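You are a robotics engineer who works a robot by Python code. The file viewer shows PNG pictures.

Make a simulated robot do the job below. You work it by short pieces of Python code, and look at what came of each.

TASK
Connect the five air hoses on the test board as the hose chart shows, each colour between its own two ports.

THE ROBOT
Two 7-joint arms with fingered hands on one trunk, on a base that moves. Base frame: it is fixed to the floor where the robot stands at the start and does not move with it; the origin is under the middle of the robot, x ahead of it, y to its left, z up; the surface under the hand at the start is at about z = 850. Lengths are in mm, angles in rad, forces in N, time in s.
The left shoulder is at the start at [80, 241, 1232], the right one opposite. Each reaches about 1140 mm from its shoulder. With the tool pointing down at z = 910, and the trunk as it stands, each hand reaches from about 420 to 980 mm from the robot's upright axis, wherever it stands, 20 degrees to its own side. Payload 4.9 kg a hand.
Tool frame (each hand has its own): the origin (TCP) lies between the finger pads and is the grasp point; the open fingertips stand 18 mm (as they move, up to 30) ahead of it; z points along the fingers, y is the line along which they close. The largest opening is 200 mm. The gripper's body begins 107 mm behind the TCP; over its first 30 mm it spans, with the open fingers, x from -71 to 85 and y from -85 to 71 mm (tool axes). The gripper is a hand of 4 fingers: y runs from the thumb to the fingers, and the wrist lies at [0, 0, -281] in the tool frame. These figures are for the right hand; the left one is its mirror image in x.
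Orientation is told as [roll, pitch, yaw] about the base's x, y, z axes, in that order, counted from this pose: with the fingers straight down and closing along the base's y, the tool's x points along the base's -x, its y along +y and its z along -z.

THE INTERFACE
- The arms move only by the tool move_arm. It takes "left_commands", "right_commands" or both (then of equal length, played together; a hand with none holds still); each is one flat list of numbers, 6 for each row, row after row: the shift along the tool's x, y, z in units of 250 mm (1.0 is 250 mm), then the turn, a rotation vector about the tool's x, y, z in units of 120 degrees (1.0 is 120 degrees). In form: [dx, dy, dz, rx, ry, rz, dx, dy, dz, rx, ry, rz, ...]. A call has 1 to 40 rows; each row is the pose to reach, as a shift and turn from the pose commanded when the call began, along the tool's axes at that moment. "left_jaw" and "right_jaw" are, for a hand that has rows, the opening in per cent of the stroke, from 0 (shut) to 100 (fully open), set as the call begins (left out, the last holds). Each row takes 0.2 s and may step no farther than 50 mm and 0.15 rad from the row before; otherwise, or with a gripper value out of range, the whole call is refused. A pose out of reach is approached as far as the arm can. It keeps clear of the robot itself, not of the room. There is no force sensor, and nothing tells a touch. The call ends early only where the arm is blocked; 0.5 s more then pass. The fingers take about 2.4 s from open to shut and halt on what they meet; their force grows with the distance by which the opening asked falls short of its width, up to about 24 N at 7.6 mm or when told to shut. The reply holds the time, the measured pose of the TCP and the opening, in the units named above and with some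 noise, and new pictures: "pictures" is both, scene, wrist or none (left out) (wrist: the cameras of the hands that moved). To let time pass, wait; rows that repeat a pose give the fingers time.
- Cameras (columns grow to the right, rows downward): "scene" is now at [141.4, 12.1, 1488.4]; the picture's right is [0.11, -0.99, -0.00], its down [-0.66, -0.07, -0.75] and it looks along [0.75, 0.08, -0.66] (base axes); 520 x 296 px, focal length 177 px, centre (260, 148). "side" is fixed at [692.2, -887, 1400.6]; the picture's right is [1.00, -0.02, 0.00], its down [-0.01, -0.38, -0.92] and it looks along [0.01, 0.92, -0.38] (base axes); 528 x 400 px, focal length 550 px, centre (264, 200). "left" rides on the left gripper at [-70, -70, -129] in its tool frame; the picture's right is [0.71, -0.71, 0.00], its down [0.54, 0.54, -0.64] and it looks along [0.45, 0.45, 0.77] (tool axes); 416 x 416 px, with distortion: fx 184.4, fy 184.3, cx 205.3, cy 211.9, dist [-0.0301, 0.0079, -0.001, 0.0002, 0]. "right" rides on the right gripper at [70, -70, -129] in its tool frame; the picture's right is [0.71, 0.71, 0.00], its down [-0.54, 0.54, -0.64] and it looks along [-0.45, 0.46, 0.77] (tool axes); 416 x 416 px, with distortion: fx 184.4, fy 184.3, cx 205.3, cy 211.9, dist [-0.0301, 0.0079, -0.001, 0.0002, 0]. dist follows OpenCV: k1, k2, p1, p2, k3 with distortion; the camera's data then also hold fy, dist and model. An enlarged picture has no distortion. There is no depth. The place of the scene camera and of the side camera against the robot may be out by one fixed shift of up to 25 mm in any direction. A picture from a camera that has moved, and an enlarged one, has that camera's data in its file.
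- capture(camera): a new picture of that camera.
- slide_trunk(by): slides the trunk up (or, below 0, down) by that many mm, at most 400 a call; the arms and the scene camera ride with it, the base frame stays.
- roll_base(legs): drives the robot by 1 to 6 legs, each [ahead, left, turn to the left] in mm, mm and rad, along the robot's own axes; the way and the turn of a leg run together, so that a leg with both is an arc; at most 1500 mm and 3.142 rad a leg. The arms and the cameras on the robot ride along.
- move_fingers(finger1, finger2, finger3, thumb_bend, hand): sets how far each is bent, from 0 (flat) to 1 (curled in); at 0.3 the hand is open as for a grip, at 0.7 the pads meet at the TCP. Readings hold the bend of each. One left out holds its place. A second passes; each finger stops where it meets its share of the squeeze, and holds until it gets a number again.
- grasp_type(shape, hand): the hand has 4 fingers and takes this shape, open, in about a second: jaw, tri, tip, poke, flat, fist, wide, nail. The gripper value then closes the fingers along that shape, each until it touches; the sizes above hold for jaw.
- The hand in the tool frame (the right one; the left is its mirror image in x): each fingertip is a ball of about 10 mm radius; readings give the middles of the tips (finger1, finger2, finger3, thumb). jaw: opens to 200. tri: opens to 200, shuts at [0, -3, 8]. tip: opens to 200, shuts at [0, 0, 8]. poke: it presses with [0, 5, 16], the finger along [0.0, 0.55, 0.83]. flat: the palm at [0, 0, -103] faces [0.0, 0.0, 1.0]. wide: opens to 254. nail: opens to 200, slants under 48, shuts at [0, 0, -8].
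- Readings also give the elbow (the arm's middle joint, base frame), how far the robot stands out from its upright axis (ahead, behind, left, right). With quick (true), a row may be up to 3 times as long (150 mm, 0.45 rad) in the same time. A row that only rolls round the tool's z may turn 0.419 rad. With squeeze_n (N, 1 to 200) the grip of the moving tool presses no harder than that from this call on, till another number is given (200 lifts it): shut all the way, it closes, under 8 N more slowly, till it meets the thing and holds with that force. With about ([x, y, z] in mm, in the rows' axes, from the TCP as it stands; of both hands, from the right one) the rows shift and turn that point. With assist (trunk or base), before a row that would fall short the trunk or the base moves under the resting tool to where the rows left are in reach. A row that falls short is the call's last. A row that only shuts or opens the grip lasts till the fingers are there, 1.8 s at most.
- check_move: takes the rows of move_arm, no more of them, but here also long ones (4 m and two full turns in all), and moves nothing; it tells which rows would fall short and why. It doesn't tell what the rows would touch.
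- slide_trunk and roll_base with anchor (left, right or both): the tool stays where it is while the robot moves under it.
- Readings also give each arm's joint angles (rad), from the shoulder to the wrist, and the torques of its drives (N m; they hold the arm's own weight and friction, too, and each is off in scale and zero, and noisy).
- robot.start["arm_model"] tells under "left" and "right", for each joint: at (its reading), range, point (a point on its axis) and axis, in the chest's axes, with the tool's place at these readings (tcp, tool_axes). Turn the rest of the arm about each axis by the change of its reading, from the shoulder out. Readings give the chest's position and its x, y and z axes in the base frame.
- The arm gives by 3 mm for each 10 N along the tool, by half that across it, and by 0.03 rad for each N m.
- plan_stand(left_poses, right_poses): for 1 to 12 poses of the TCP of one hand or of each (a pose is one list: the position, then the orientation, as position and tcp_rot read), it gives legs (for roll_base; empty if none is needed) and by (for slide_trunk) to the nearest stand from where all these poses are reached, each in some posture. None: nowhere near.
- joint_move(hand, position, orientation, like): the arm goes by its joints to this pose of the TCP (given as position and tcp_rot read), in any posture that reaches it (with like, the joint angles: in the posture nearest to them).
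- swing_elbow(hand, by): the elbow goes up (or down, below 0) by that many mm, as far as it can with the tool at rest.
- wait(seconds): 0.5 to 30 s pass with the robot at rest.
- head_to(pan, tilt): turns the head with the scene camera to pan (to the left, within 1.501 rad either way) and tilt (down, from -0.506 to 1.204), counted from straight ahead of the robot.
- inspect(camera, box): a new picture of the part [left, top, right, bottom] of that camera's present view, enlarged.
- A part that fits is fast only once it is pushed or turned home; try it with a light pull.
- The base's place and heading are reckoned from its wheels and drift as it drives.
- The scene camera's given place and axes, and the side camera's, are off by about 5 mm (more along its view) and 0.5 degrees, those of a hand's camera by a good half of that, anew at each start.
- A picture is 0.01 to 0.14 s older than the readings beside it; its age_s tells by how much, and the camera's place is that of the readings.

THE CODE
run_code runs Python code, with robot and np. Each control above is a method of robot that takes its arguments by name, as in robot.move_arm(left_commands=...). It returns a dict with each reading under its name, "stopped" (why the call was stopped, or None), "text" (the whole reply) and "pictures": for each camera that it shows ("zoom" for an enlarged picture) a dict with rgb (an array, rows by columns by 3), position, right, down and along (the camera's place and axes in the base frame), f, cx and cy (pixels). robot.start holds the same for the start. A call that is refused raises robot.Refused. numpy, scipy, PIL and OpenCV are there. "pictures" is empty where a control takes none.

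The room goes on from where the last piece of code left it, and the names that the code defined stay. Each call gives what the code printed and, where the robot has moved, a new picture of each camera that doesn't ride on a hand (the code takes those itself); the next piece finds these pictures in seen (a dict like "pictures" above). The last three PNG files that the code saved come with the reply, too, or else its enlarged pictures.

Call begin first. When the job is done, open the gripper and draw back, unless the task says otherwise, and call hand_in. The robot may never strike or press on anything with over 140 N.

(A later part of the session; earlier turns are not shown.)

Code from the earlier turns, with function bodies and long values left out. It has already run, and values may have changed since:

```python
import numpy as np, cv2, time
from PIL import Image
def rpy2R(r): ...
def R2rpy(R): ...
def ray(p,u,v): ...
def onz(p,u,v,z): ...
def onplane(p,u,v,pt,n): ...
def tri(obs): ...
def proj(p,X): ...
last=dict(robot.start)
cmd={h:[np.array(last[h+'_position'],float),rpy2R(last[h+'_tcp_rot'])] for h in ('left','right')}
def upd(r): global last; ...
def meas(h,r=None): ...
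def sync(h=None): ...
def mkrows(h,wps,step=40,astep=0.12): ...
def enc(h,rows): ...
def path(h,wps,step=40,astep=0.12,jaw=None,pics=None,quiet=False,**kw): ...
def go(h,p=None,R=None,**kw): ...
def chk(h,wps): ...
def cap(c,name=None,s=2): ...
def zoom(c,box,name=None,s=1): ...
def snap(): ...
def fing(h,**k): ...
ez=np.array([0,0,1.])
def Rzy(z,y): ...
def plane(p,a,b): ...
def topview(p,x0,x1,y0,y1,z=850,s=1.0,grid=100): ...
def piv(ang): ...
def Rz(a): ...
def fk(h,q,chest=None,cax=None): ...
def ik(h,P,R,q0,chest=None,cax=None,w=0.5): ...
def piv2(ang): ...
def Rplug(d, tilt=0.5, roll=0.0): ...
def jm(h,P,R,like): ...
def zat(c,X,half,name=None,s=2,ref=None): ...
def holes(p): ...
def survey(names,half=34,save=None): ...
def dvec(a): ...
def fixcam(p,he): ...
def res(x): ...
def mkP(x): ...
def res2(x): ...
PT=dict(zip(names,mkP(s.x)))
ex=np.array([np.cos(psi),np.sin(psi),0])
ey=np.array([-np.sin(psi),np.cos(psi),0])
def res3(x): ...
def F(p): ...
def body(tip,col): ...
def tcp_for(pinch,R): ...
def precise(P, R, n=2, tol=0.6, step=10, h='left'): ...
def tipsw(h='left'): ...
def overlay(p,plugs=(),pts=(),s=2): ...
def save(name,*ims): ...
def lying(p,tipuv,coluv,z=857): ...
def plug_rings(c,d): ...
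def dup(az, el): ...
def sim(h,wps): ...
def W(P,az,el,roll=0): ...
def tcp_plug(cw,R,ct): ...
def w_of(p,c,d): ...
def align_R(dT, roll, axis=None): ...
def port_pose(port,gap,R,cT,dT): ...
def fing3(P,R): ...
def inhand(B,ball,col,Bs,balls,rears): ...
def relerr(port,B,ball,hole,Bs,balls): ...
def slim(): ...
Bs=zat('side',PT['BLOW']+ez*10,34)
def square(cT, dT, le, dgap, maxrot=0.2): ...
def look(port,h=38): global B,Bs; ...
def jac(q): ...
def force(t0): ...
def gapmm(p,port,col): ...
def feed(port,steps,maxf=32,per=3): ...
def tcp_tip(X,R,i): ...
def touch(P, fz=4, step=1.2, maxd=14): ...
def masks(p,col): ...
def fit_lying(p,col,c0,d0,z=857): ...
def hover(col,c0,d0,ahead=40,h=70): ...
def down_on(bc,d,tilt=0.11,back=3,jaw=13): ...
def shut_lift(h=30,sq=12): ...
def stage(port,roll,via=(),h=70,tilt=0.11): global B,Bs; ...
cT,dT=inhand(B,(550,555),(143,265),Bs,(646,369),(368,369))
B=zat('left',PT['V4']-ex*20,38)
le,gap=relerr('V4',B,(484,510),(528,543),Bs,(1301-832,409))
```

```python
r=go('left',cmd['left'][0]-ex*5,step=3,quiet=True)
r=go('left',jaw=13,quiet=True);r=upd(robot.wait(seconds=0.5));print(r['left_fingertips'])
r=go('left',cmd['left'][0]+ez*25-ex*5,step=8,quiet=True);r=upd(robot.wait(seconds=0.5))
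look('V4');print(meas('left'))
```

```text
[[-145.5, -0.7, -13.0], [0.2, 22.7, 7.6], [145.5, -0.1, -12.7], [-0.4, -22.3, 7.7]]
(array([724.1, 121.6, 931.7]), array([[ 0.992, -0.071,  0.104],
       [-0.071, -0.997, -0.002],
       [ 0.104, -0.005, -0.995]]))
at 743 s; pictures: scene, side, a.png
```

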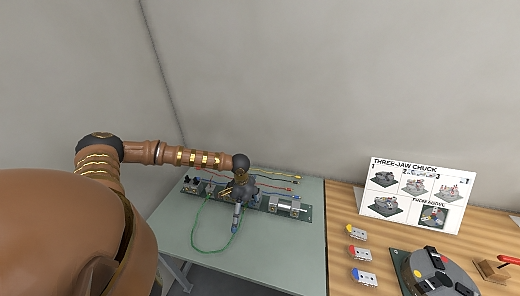

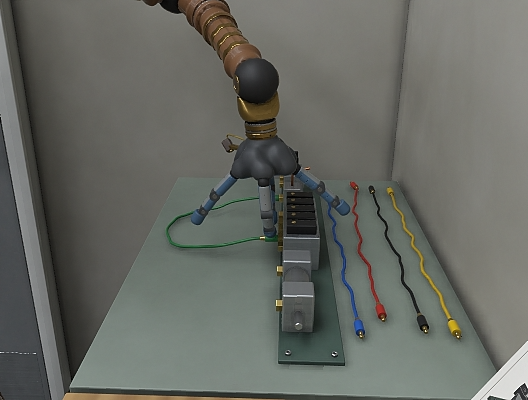

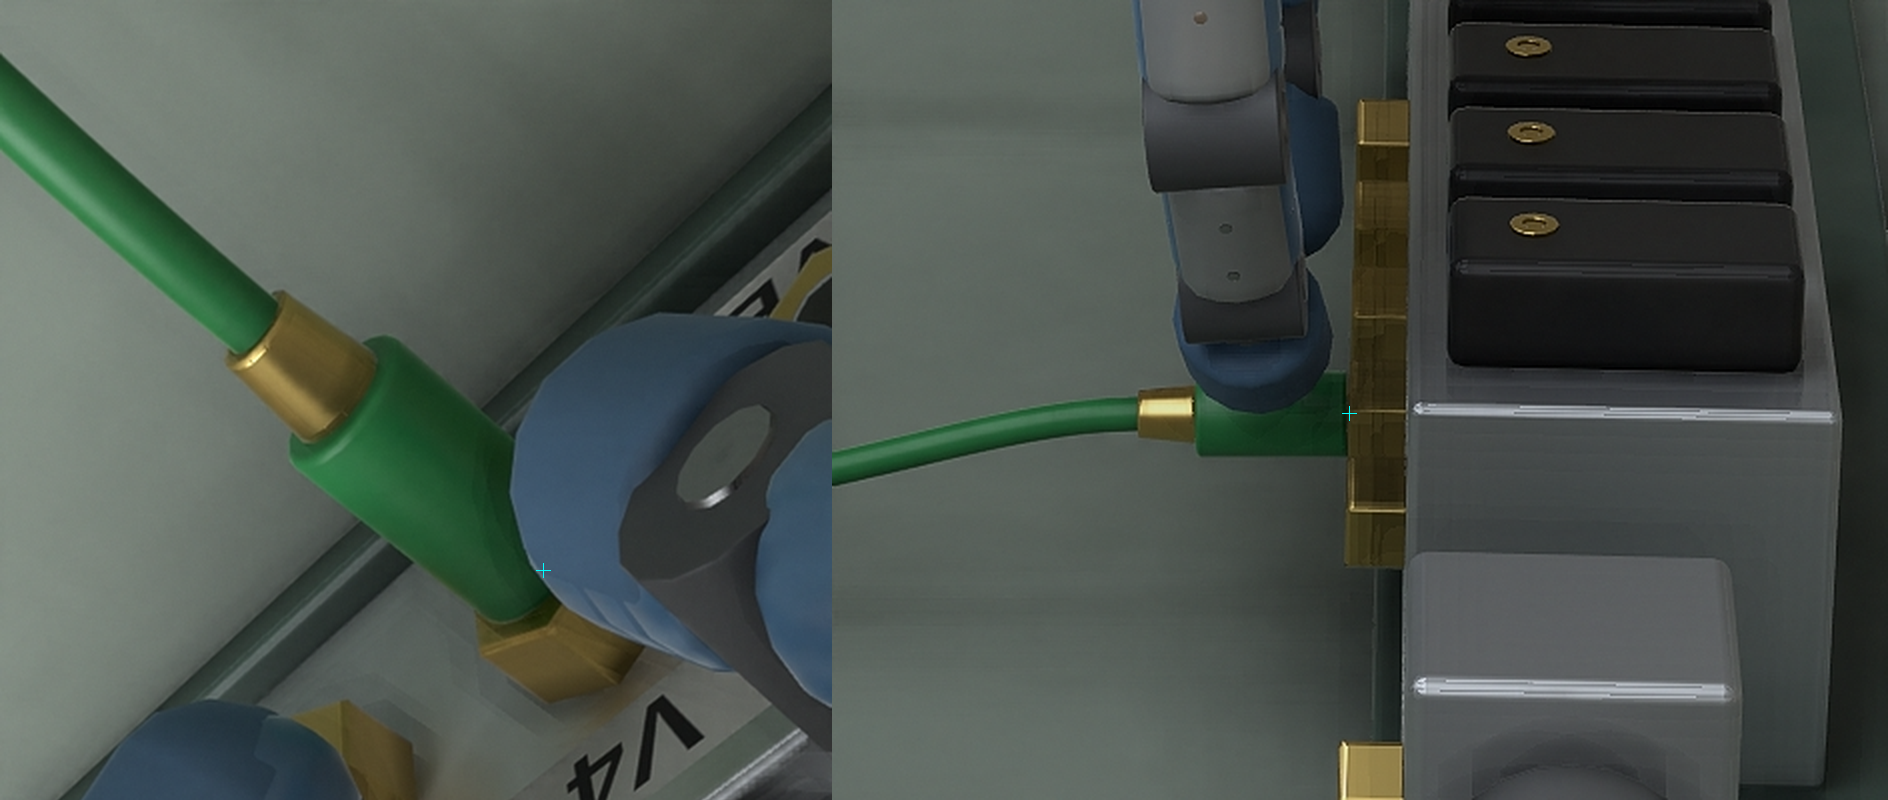

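```python
def feedto(port,sign,fmax,step=1.5,maxd=12,t0=None,ims=None,ref=None):
    d=0
    while d<maxd:
        r=go('left',cmd['left'][0]+ex*sign*step,step=3,quiet=True);d+=step;r=upd(robot.wait(seconds=0.5));f=force(t0)
        print(' ',sign*d,'F',np.round(f,1),r['left_fingertips'][1],r['left_fingertips'][3])
        if sign*f[0]>fmax: break
    if ims is not None:
        p=zat('side',PT[port],34,ref=ref);uv=proj(F(p),PT[port])[0];u,v=int(uv[0]),int(uv[1])
        im=cv2.resize(p['rgb'][v-40:v+40,u-120:u+40],None,fx=3,fy=3,interpolation=cv2.INTER_LANCZOS4);im=np.clip(im*1.4,0,255).astype('uint8')
        cv2.putText(im,f'{sign*d} F{f[0]:.0f}',(330,16),0,0.55,(255,255,255),1)
        for g in list(range(0,12,2))+[26,36]:
            uu=(proj(F(p),PT[port]-ex*g)[0][0]-(u-120))*3;cv2.line(im,(int(uu),225),(int(uu),239),(0,255,255),1)
        ims.append(im)
    return sign*d
def retest(port,roll,tilt=0.2,push=13,pull=7.5,back=18):
    R=Rplug(ex,tilt,roll);P=PT[port]-ex*back-R@np.array([0,0,9.5]);up=-R[:,2]
    r=path('left',[(P+up*25,R),(P,R)],step=8,astep=0.05,quiet=True);r=upd(robot.wait(seconds=0.5));precise(P,R,n=2)
    r=go('left',jaw=0,squeeze_n=200,quiet=True);r=fing('left',finger1=0.0,finger3=0.0)
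    t0=np.array(last['left_joint torques']);ims=[];ref=cap('side');c0=cmd['left'][0].copy()
    feedto(port,1,push,t0=t0,ims=ims,ref=ref)
    r=go('left',c0,step=3,quiet=True)
    feedto(port,-1,pull,t0=t0,ims=ims,ref=ref)
    r=go('left',c0+ex*1,step=3,quiet=True)
    r=go('left',jaw=13,quiet=True);r=upd(robot.wait(seconds=0.5))
    r=go('left',cmd['left'][0]+up*45,step=8,quiet=True)
    save('b.png',*ims);look(port)
retest('V4',0)
```

```text
precise err [-0.801  0.508 -0.499] [ 0.007  0.001 -0.003]
{'finger1': 0.0, 'finger3': 0.0} [[-139.8, 0.2, -9.6], [0.2, 13.5, 8.2], [140.3, 1.0, -9.6], [0.0, -13.9, 7.1]] [0.04, 0.69, 0.03, 0.68] 126.3
  1.5 F [4.  0.1 1. ] [-1.4, 14.1, 8.7] [0.0, -13.9, 7.1]
  3.0 F [ 6.8 -0.2 -1. ] [-1.4, 14.1, 8.7] [0.0, -13.9, 7.1]
  4.5 F [ 9.6 -1.8 -0.3] [-1.4, 14.1, 8.7] [0.0, -13.9, 7.1]
  6.0 F [13.1 -2.5 -0.2] [-2.5, 14.3, 8.3] [0.0, -13.9, 7.1]
  -1.5 F [-2.7  0.5 -1. ] [-0.1, 13.7, 7.6] [0.0, -13.9, 7.1]
  -3.0 F [-4.6  0.9 -0.1] [-0.1, 13.7, 7.6] [0.0, -13.9, 7.1]
  -4.5 F [-8.   2.1 -1. ] [0.6, 13.9, 7.7] [-0.4, -12.7, 7.5]
at 764 s; pictures: scene, side, b.png, a.png
```

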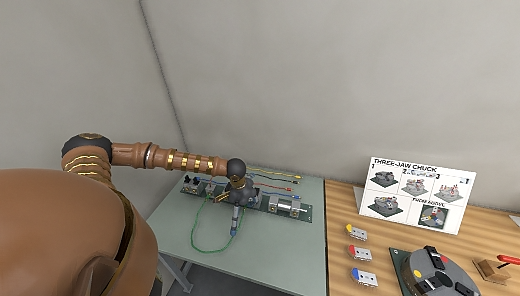

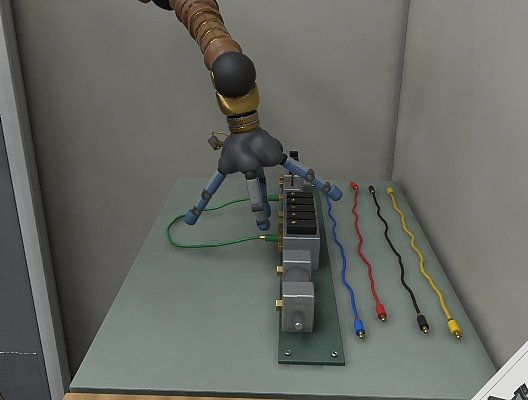

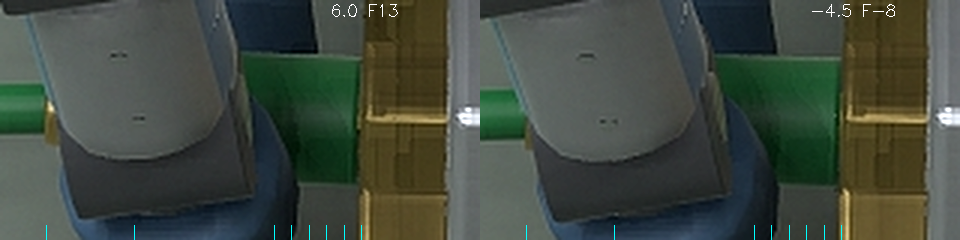

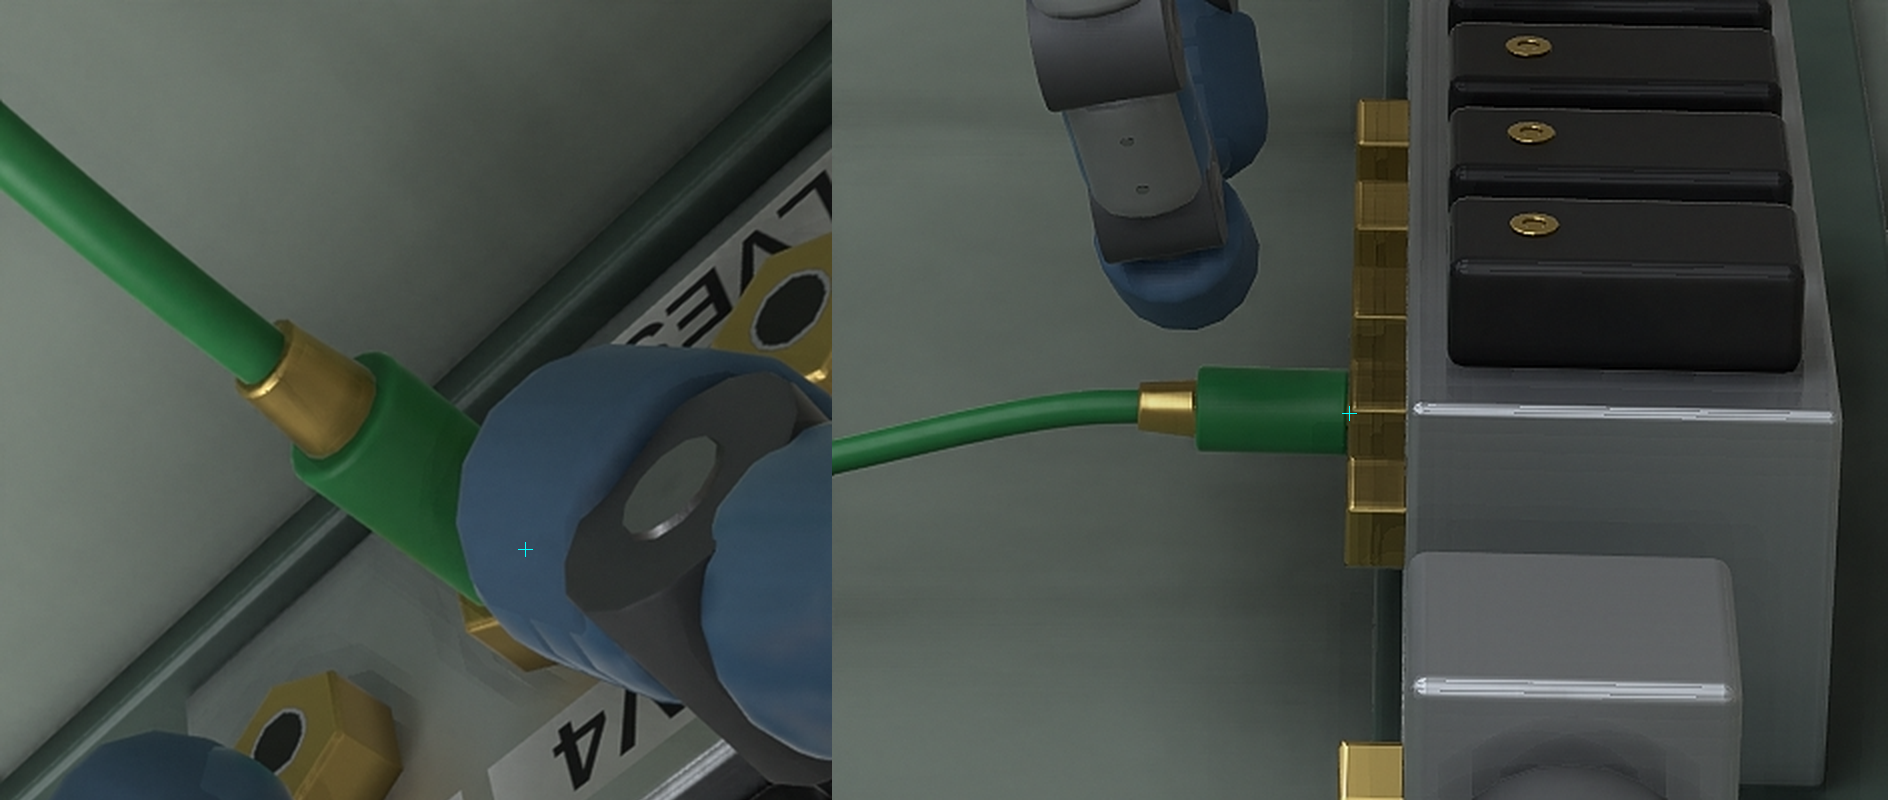

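```python
r=go('left',cmd['left'][0]+ez*90,step=25)
print(last['left_joint angles'],last['left_elbow'])
print([ (j['range']) for j in robot.start['arm_model']['left']['joints']] if 'joints' in robot.start['arm_model']['left'] else robot.start['arm_model']['left'])
wp=[W([760,40,1060],-0.6,0.1),W([850,-110,1040],-1.2,0.1),W([865,-150,960],-1.63,0.1),W([865,-129,868],-1.63,0.1)]
print(sim('left',wp))
ref=cap('side');Image.fromarray(topview(F(ref),430,1120,-300,620,857,1.5,100)).save('a.png')
```

```text
left at [ 710.3  123.9 1036.7] rpy [-0.003  0.204  3.082] err [ 0.023 -2.555 -0.799] 0.005 w 25.7 t 764.9
[1.325, 1.62, -1.873, 2.278, 1.206, -1.243, -0.305] [493.4, 499.8, 1427.2]
{'at': [0.04049, 1.97065, 1.04091, 2.20592, -2.20679, -1.7174, -0.83305], 'range': [[-1.8675, 1.8675], [-1.15192, 2.16421], [-2.56563, 2.56563], [0.03491, 2.56563], [-2.86234, 2.86234], [-2.00713, 2.00713], [-3.00197, 3.00197]], 'point': [[74.3, 240.5, 110.9], [74.7, 240.5, 0.6], [198.0, 245.5, 53.3], [475.9, 292.5, 195.6], [403.9, 402.6, 238.8], [198.2, 589.4, 278.3], [198.7, 589.4, 208.3]], 'axis': [[-0.0043, -0.0004, 1.0], [0.0405, -0.9992, -0.0002], [-0.9187, -0.0372, -0.3932], [-0.3185, -0.519, 0.7932], [0.7331, -0.6654, -0.1409], [0.6726, 0.74, 0.0054], [-0.0075, -0.0004, 1.0]], 'slides': [False, False, False, False, False, False, False], 'tcp': [200.3, 589.5, -2.4], 'tool_axes': [[-1.0, 0.0, -0.0075], [0.0, 1.0, 0.0004], [0.0075, 0.0004, -1.0]]}
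True
at 765 s; pictures: scene, side, a.png
```

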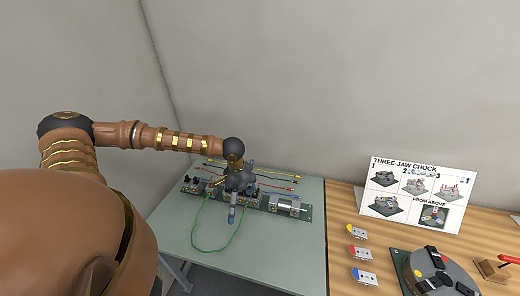

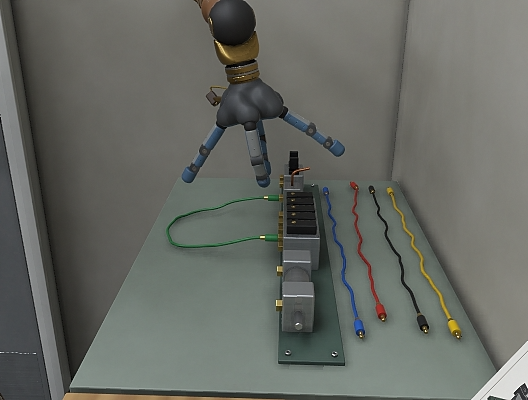

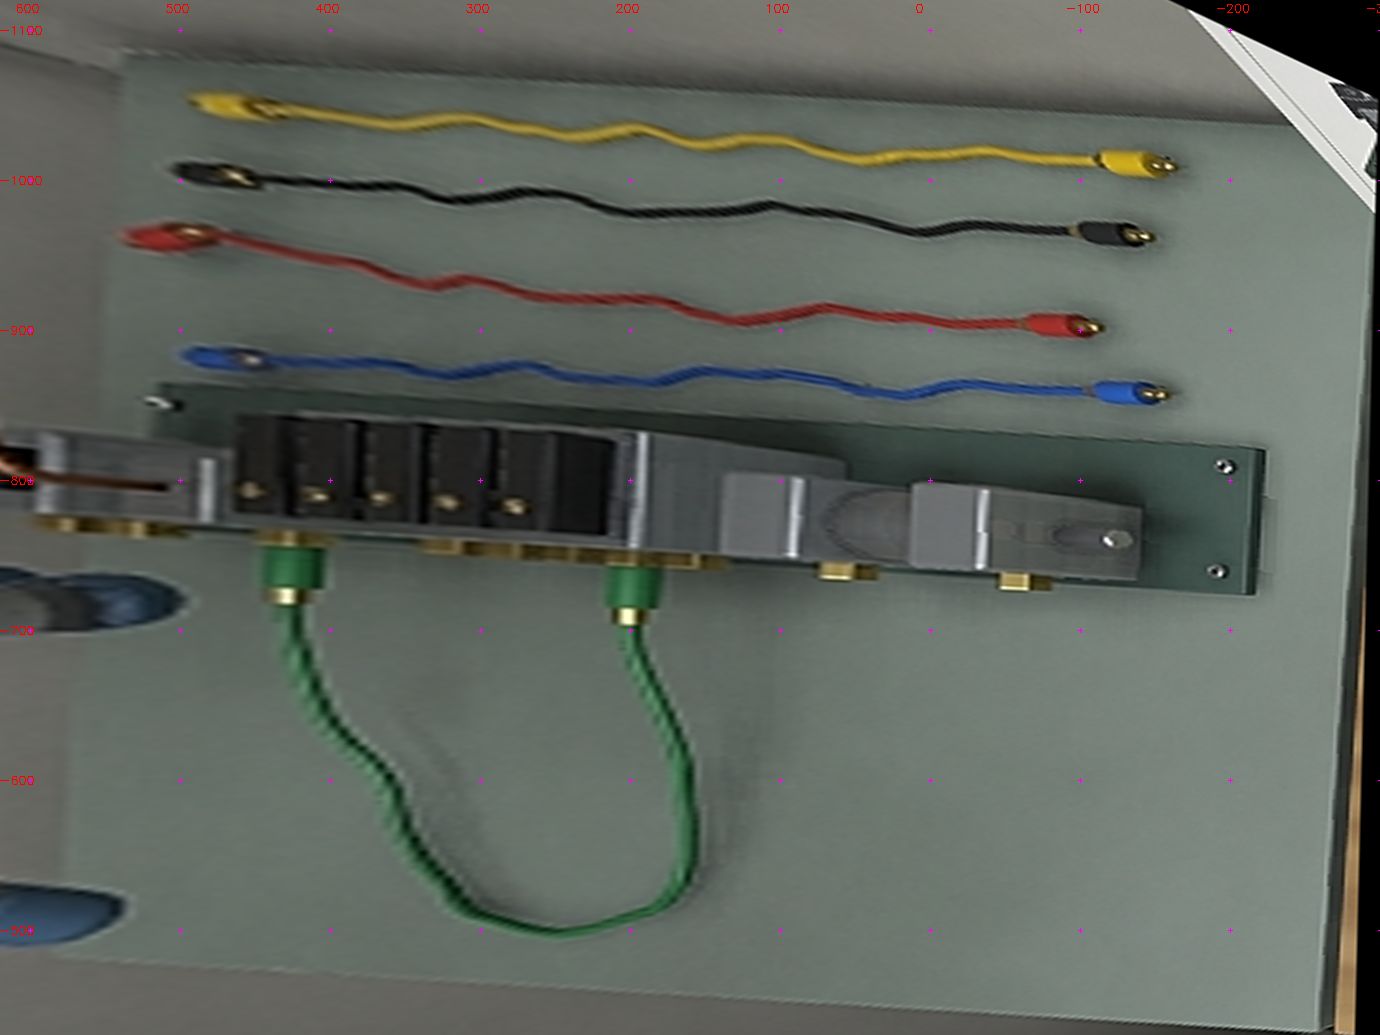

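```python
r=path('left',[W([760,40,1060],-0.6,0.1),W([850,-110,1040],-1.2,0.1),W([858,-165,1000],-1.63,0.1)],step=35)
bc,d=hover('blue',[859,-129],-ey);print(last['left_joint angles'],last['left_elbow'])
ref=cap('left');Image.fromarray(topview(F(ref),780,1060,-260,40,857,3,20)).save('b.png')
```

```text
left at [ 860.1 -165.6  997.6] rpy [-0.004  0.098  1.451] err [ 2.1 -0.6 -2.4] 0.004 w 25.7 t 768.7
left at [ 858.3 -170.6  925.1] rpy [0.002 0.099 1.514] err [ 1.712 -1.673 -1.9  ] 0.004 w 25.7 t 770.0
plug [ 863.17  -128.921  857.   ] [-0.039 -0.999  0.   ] score 7572
[0.55, 1.415, -1.855, 1.379, 1.515, -1.173, -2.051] [664.2, 204.9, 1336.5]
at 770 s; pictures: scene, side, a.png, b.png
```

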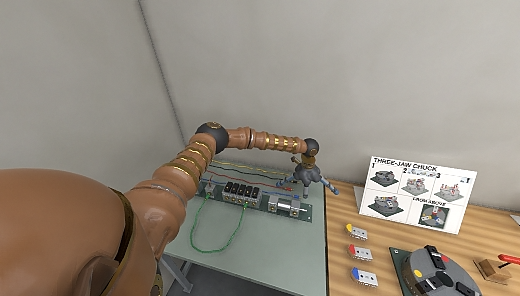

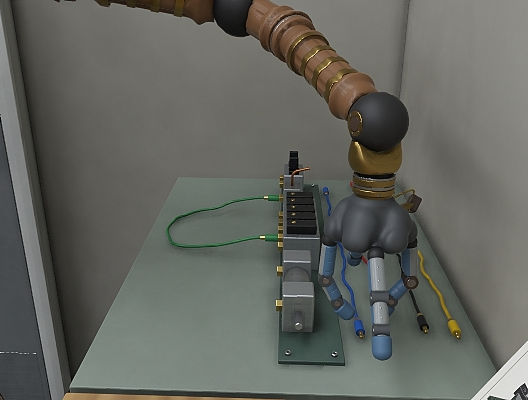

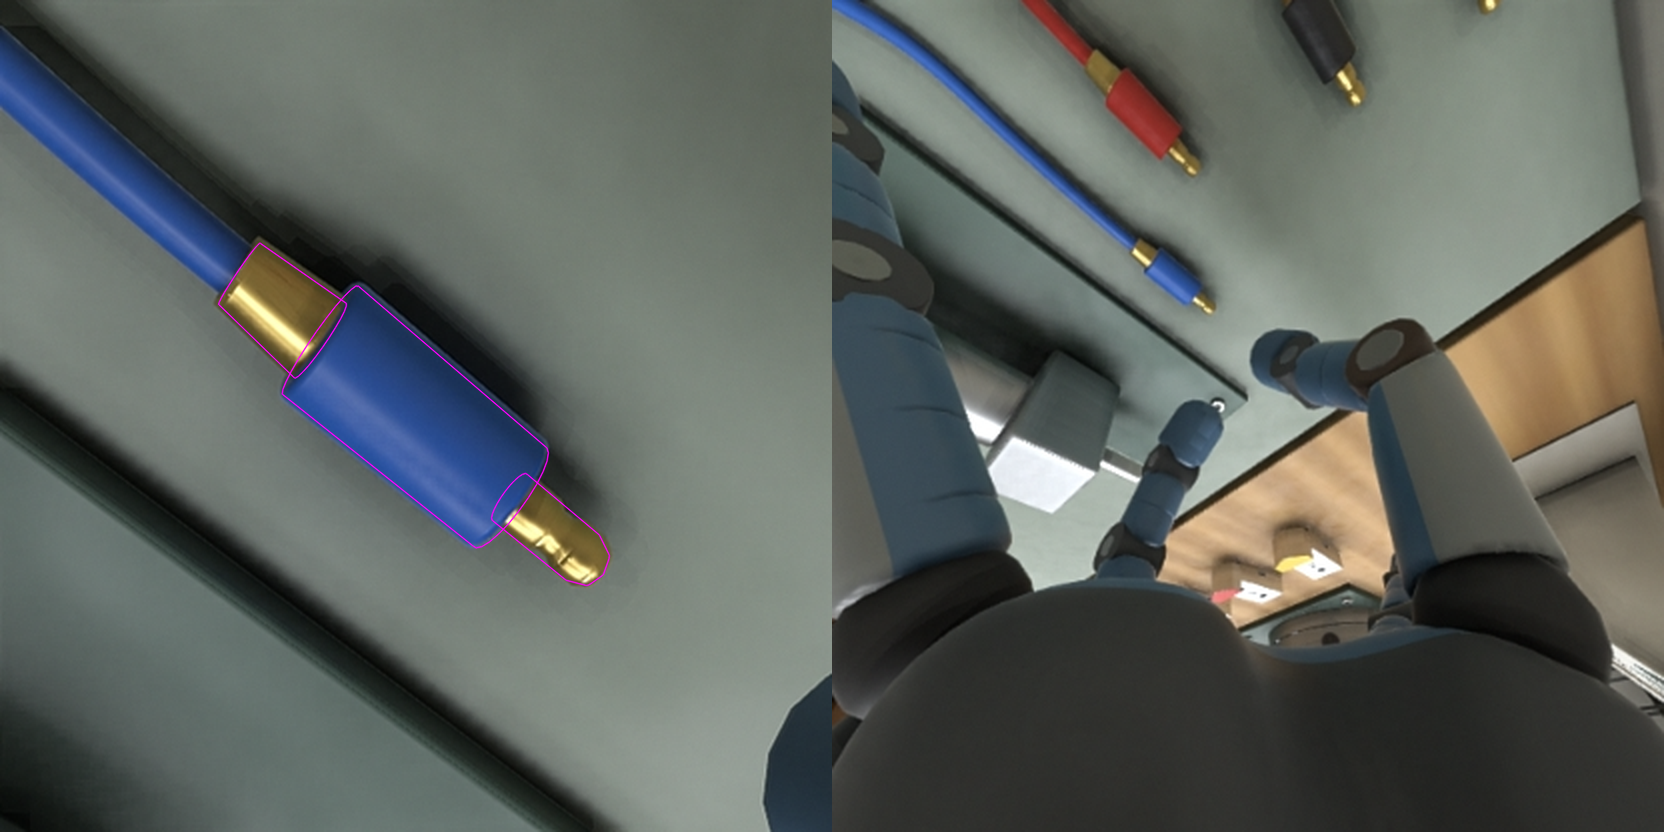

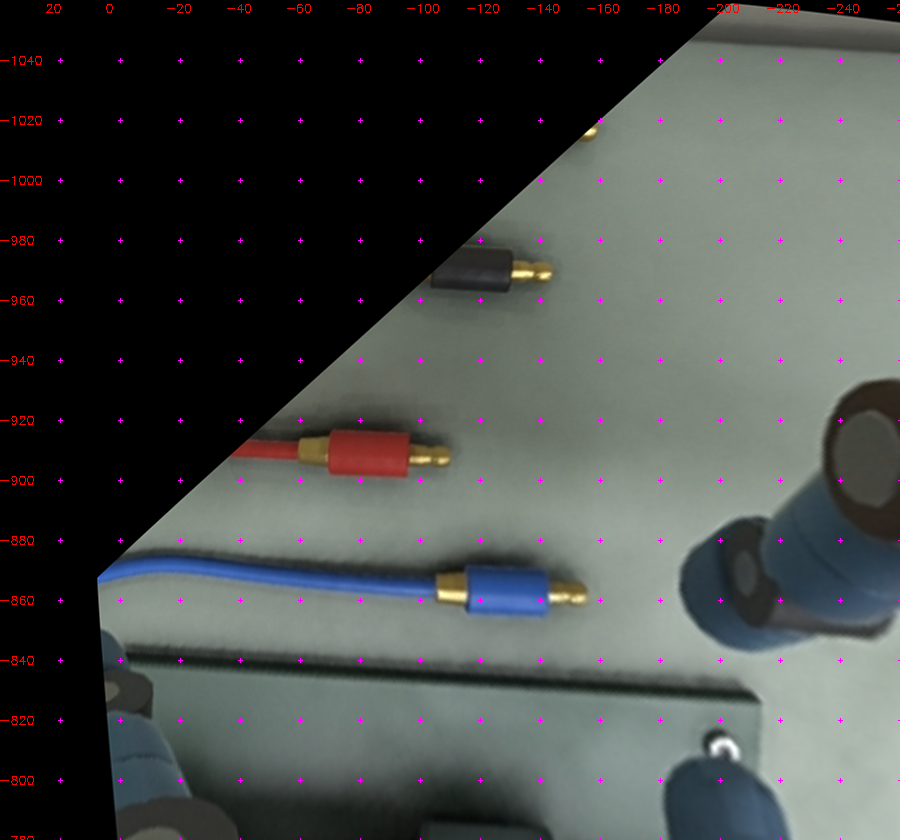

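```python
liftR=[W([870,-60,1000],-1.6,0.3),W([885,80,1230],-1.5,0.6),W([890,200,1400],-1.2,0.8),W([890,220,1500],-0.8,0.9),W([890,160,1610],-0.4,0.9)]
overR=[W([880,30,1610],-0.2,0.9),W([660,-70,1610],0,0.85),W([650,-70,1490],0,0.7)]
layB=[W([640,50,1440],0.2,0.65),W([630,190,1340],0.5,0.5),W([620,320,1200],0.7,0.3),W([610,420,1040],0.7,0.15),W([600,450,920],0.5,0.1)]
print(sim('left',liftR+overR+layB))
t0=down_on(bc+np.array([3,0,0]),d,tilt=0.09,back=2,jaw=11);print(last['left_fingertips'],tipsw())
A=zat('left',bc,45);S=zat('side',bc,40);save('a.png',overlay(A,[(bc,d)]),overlay(S))
```

```text
left hand would fall short: row 12, 13 (row 12: joint 1, 6 at its end (1 is at the shoulder); short by 123.0 mm and 0.105 rad; another posture of the arm reaches the last pose; with assist the robot looks for a place from which the rows are in reach)
left fingertips at the last pose, as now bent (base frame): [[468.0, 386.0, 917.0], [611.0, 428.0, 911.0], [731.0, 510.0, 947.0], [592.0, 470.0, 911.0]]
False
precise err [ 0.725  1.204 -0.368] [ 0.004 -0.004 -0.005]
touch after 4.8 F [ 0.5  0.1 -4.4] lag 1.2 tips z [870.  861.  892.5 861.7]
[[-145.6, 0.8, -13.0], [0.0, 20.3, 8.6], [144.2, -0.2, -10.6], [-0.5, -20.5, 8.0]] [[ 873.749   21.375  870.042]
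 [ 847.921 -124.558  860.951]
 [ 862.107 -267.327  892.547]
 [ 888.704 -125.781  861.668]]
at 778 s; pictures: scene, side, a.png
```

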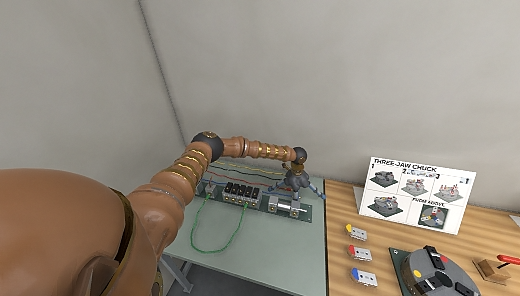

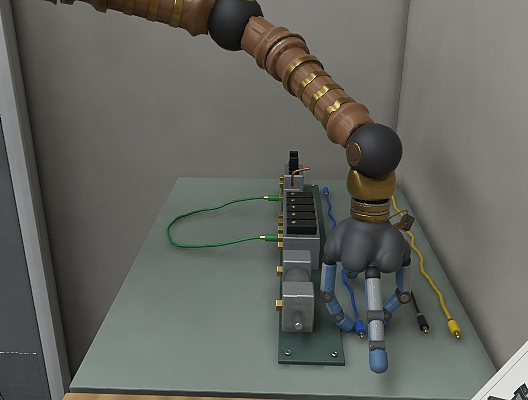

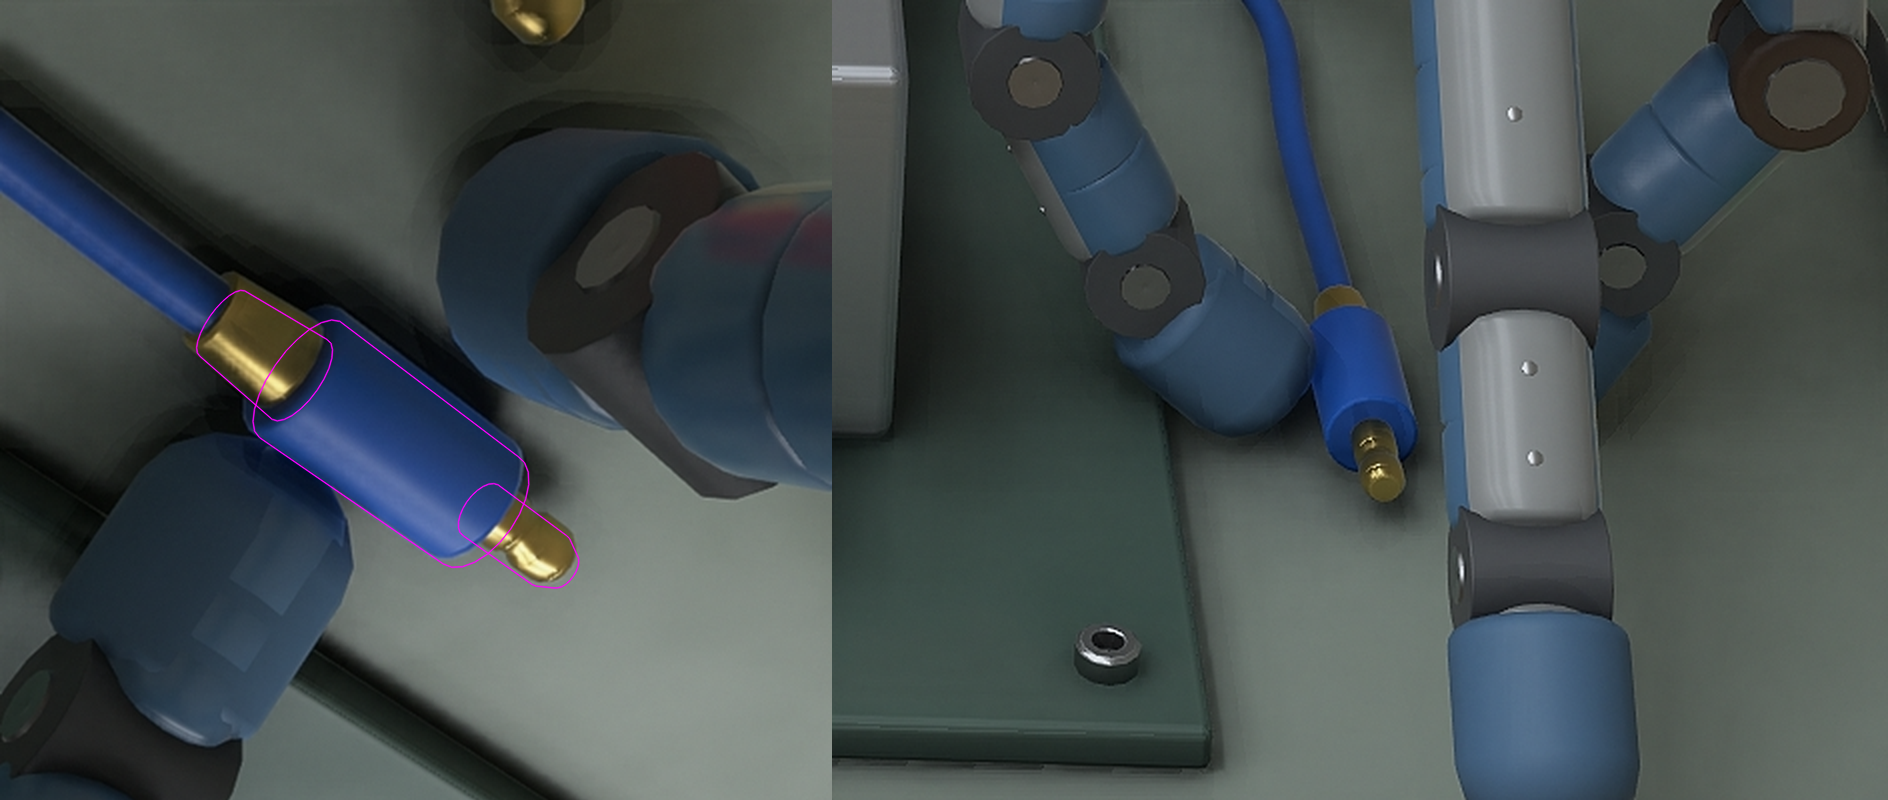

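```python
r=go('left',cmd['left'][0]+np.array([-1.5,0,0.3]),quiet=True)
shut_lift(h=30,sq=12)
for nm,lay in dict(a=[W([660,50,1440],0.1,0.65),W([670,190,1330],0.3,0.4),W([670,310,1180],0.4,0.15),W([650,400,1030],0.3,0.05),W([620,430,880],0.2,0.1)],
  b=[W([660,50,1440],0.1,0.65),W([670,190,1330],0.3,0.35),W([680,280,1140],0.6,0.1),W([660,360,1020],0.3,0),W([620,420,880],0.0,0.1)],
  c=[W([660,50,1440],0.1,0.65),W([670,190,1330],0.0,0.35),W([680,280,1140],0.0,0.1),W([660,360,1020],-0.1,0),W([620,420,880],-0.2,0.1)]).items():
    print(nm,sim('left',liftR+overR+lay))
```

```text
shut [[-145.6, 0.8, -13.0], [0.3, 16.0, 7.9], [142.8, 0.0, -9.5], [-0.8, -14.0, 8.2]] 10.2
lift [[-120.0, -0.8, 5.5], [-0.6, 13.4, 6.8], [118.0, -0.1, 5.0], [-0.1, -13.4, 7.7]] 11.2
full [[-115.2, 0.7, 5.7], [-0.6, 13.4, 6.8], [115.9, 0.2, 5.7], [0.3, -12.0, 6.7]] 10.9
a True
b True
c True
at 784 s; pictures: scene, side, a.png
```

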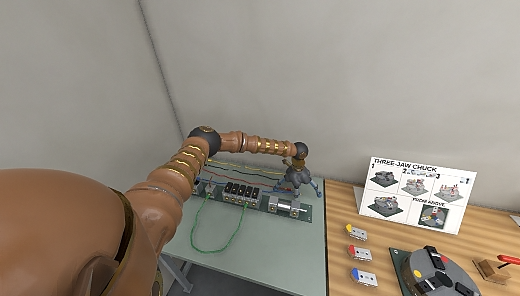

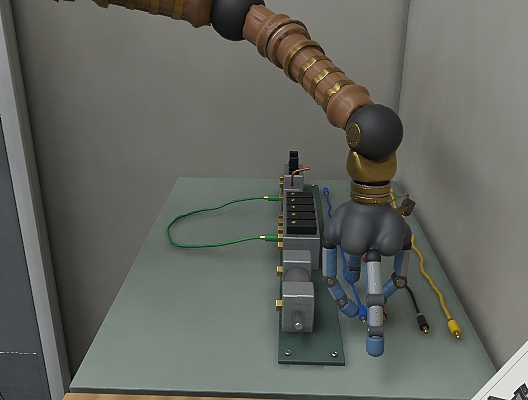

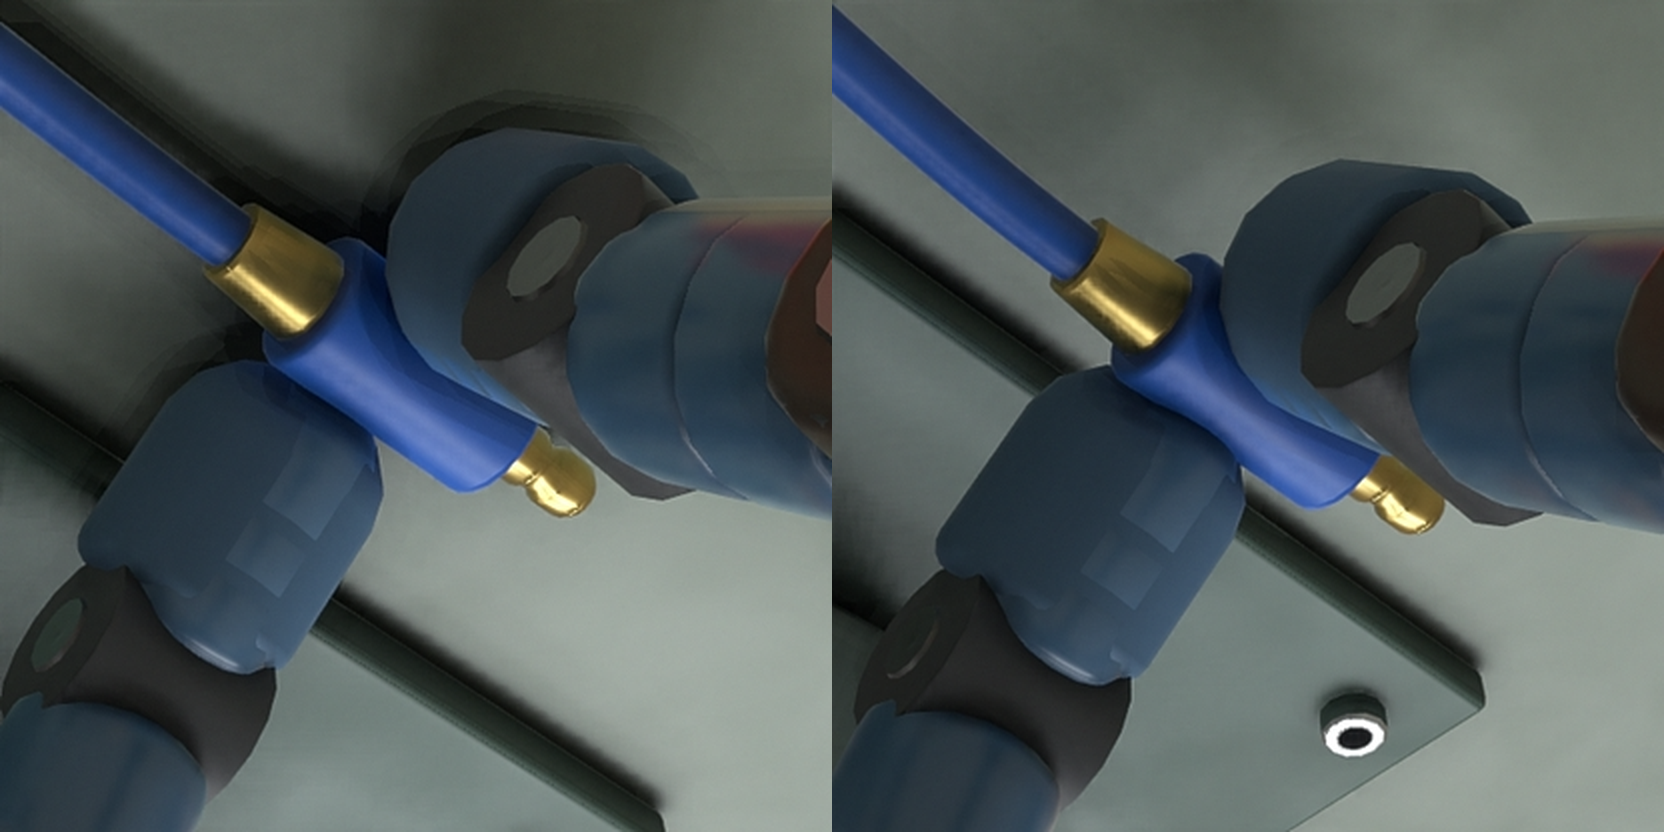

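```python
r=path('left',liftR[:2],step=25,astep=0.06);print(r['left_fingertips'])
s1=cap('side');h1=zat('left',meas('left')[0],60)
r=path('left',liftR[2:4],step=22,astep=0.06);print(r['left_fingertips'],r['left_joint angles'],r['left_elbow'])
r=upd(robot.wait(seconds=1))
s2=cap('side');h2=zat('left',meas('left')[0],60)
save('a.png',overlay(s1),overlay(h1));save('b.png',overlay(s2),overlay(h2))
```

```text
left at [ 884.4   76.9 1229.7] rpy [-0.006  0.593  1.573] err [-0.6 -3.1 -0.3] 0.01 w 11.4 t 787.4
[[-115.9, -0.1, 6.7], [-0.6, 13.4, 6.8], [115.9, 0.2, 5.7], [0.3, -12.0, 6.7]]
left at [ 887.7  218.8 1500. ] rpy [-0.011  0.899  2.274] err [-2.3 -1.2  0. ] 0.007 w 11.4 t 792.2
[[-115.9, -0.1, 6.7], [-0.6, 13.4, 6.8], [115.9, 0.2, 5.7], [0.3, -12.0, 6.7]] [1.571, 1.751, -1.157, 1.71, 2.114, -1.091, -1.929] [393.3, 542.8, 1513.6]
at 795 s; pictures: scene, side, a.png, b.png
```

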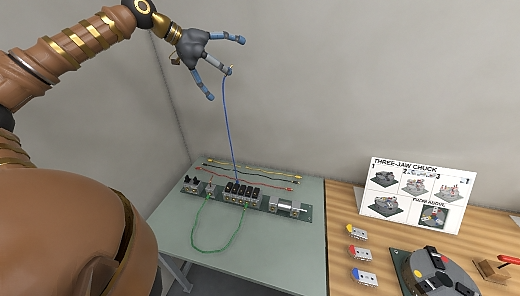

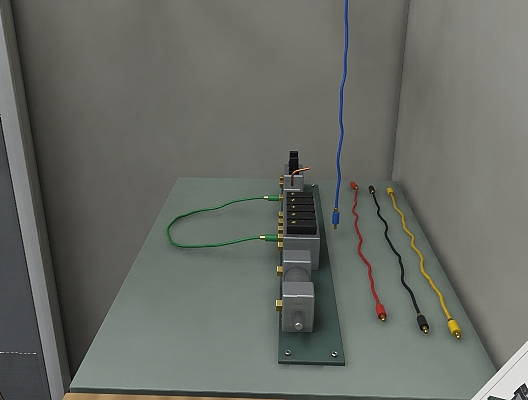

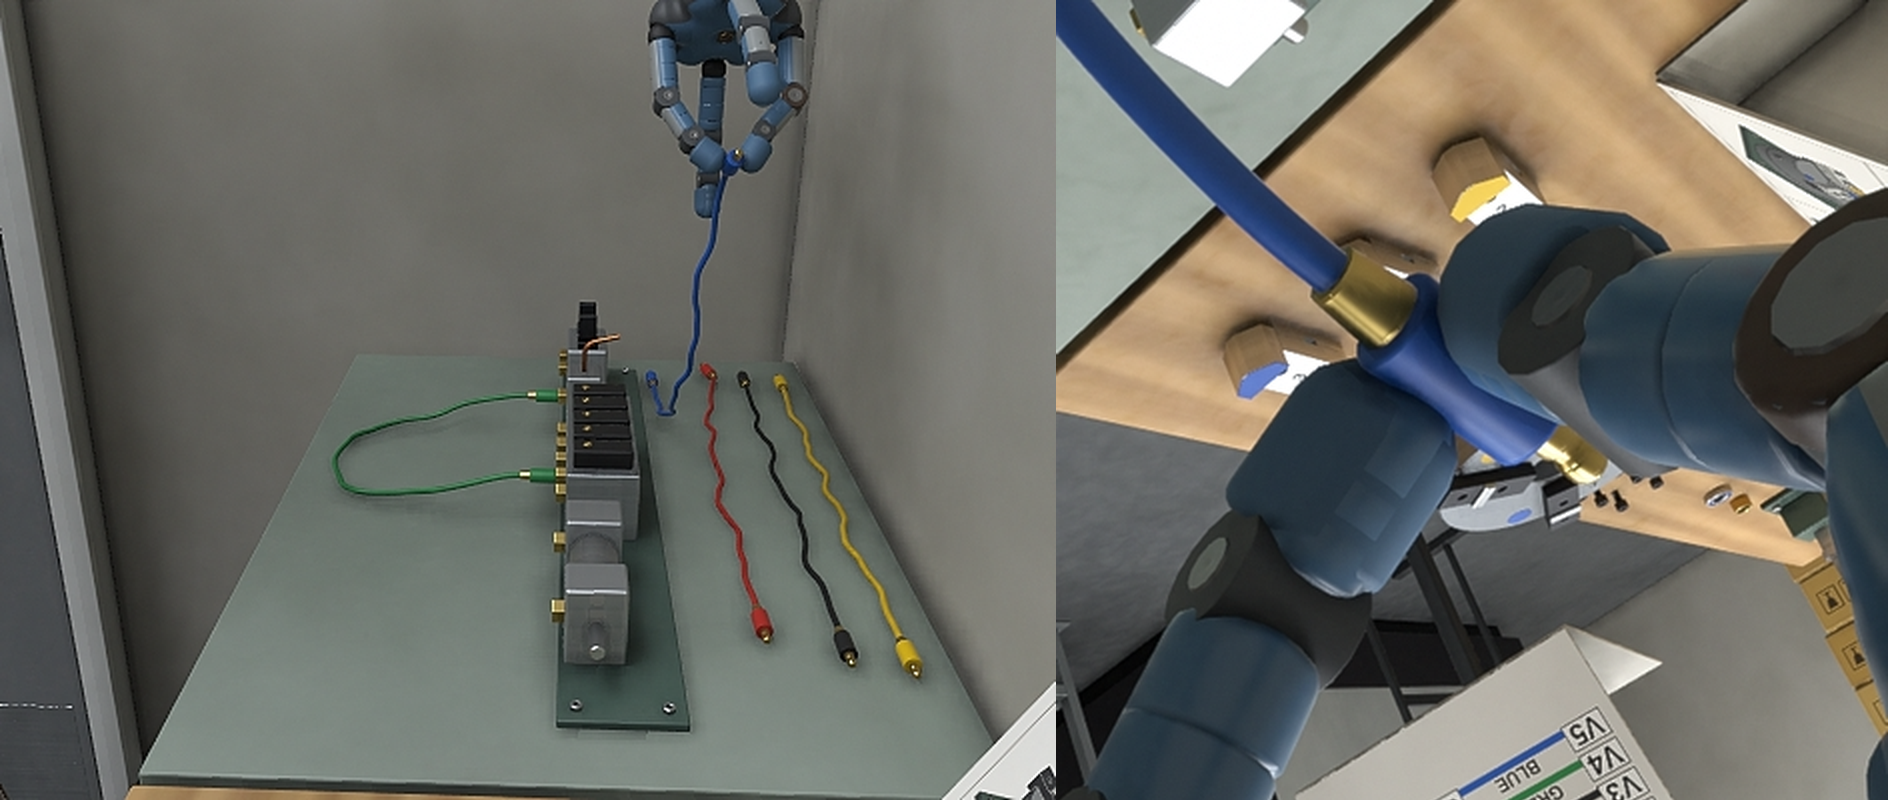

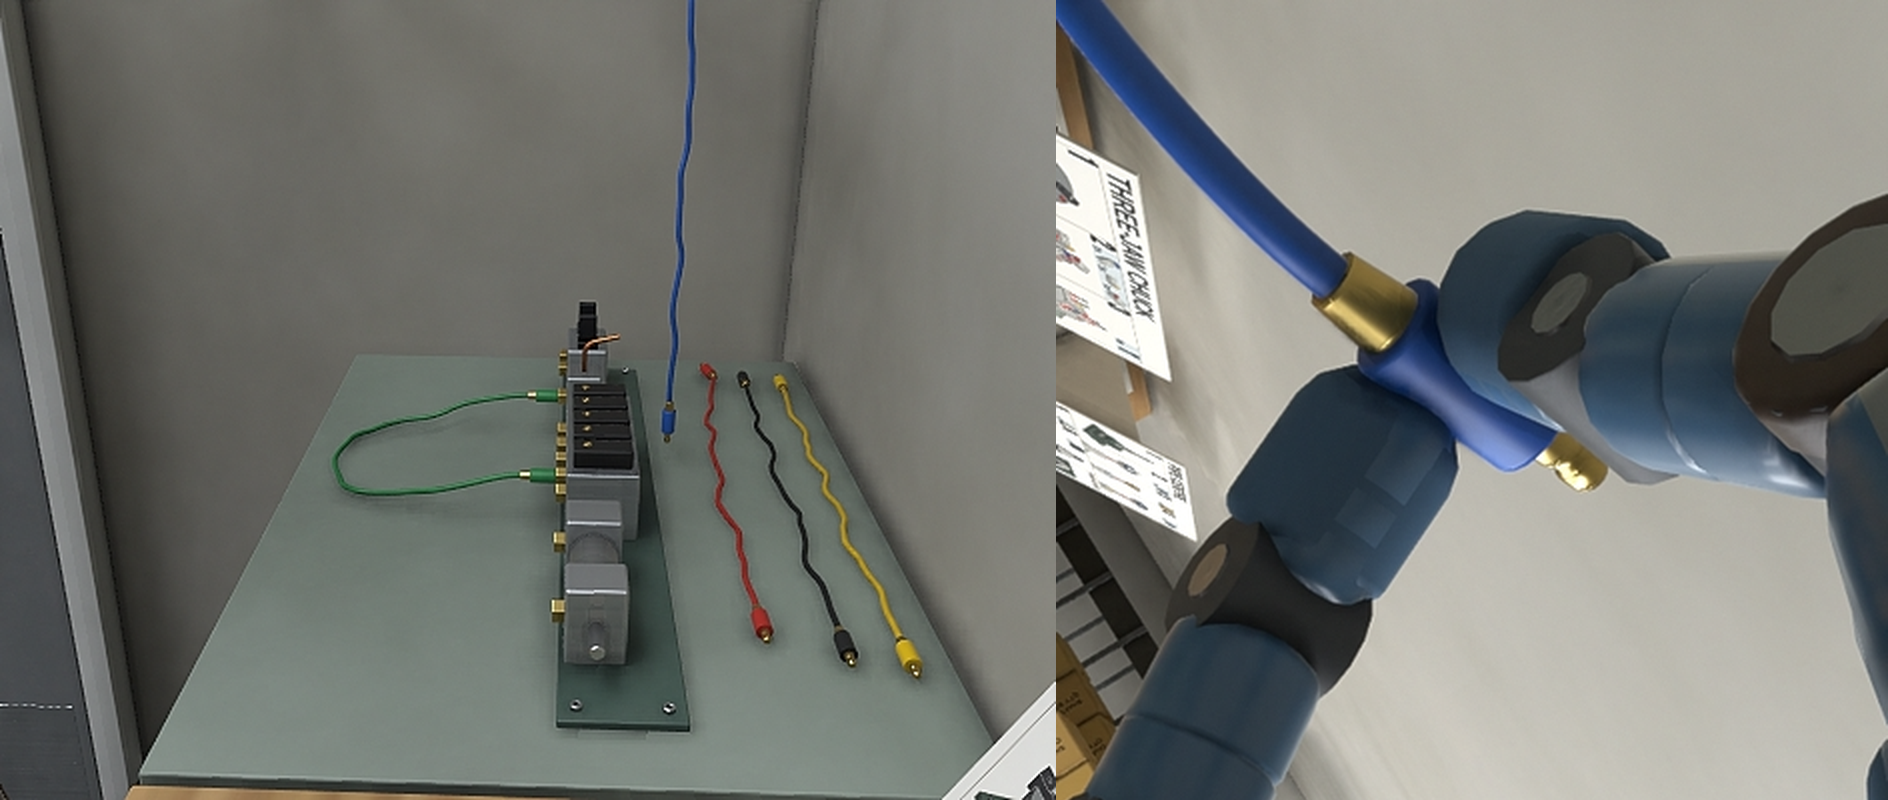

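```python
r=path('left',[W([890,200,1560],-0.6,0.9),W([890,120,1615],-0.4,0.9),W([880,0,1615],-0.2,0.9)],step=16,astep=0.05)
s1=cap('side')
r=path('left',[W([660,-90,1615],0,0.85),W([650,-90,1510],0,0.75)],step=14,astep=0.05);r=upd(robot.wait(seconds=2))
s2=cap('side');save('a.png',overlay(s1),overlay(s2));print(r['left_fingertips'])
```

```text
left at [ 881.2   -3.7 1614.1] rpy [-0.008  0.898  2.868] err [ 1.2 -3.7 -0.9] 0.009 w 11.7 t 799.6
left at [ 648.3  -90.7 1508. ] rpy [-0.003  0.755  3.084] err [-1.7 -0.7 -2. ] 0.007 w 0.0 t 806.6
[[-116.5, 0.3, 5.9], [1.5, 8.3, 8.4], [114.7, 0.2, 6.1], [-0.5, -4.4, 7.8]]
at 809 s; pictures: scene, side
```

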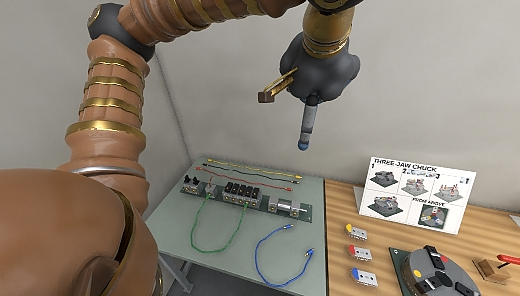

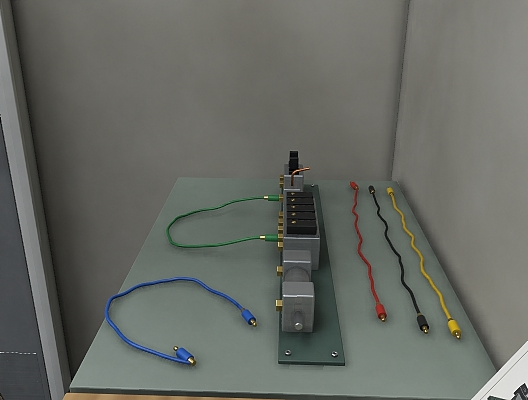

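```python
z1=zoom('side',[140,310,240,386]);z2=zoom('side',[200,280,300,356])
Image.fromarray(np.hstack([cv2.resize(z['rgb'],None,fx=1.8,fy=1.8,interpolation=cv2.INTER_CUBIC) for z in (z1,z2)])).save('a.png')
Image.fromarray(topview(F(s2),400,800,-300,400,857,2,50)).save('b.png')
Image.fromarray(overlay(s1)).save('c.png')
```

```text
at 809 s; pictures: a.png, b.png, c.png
```

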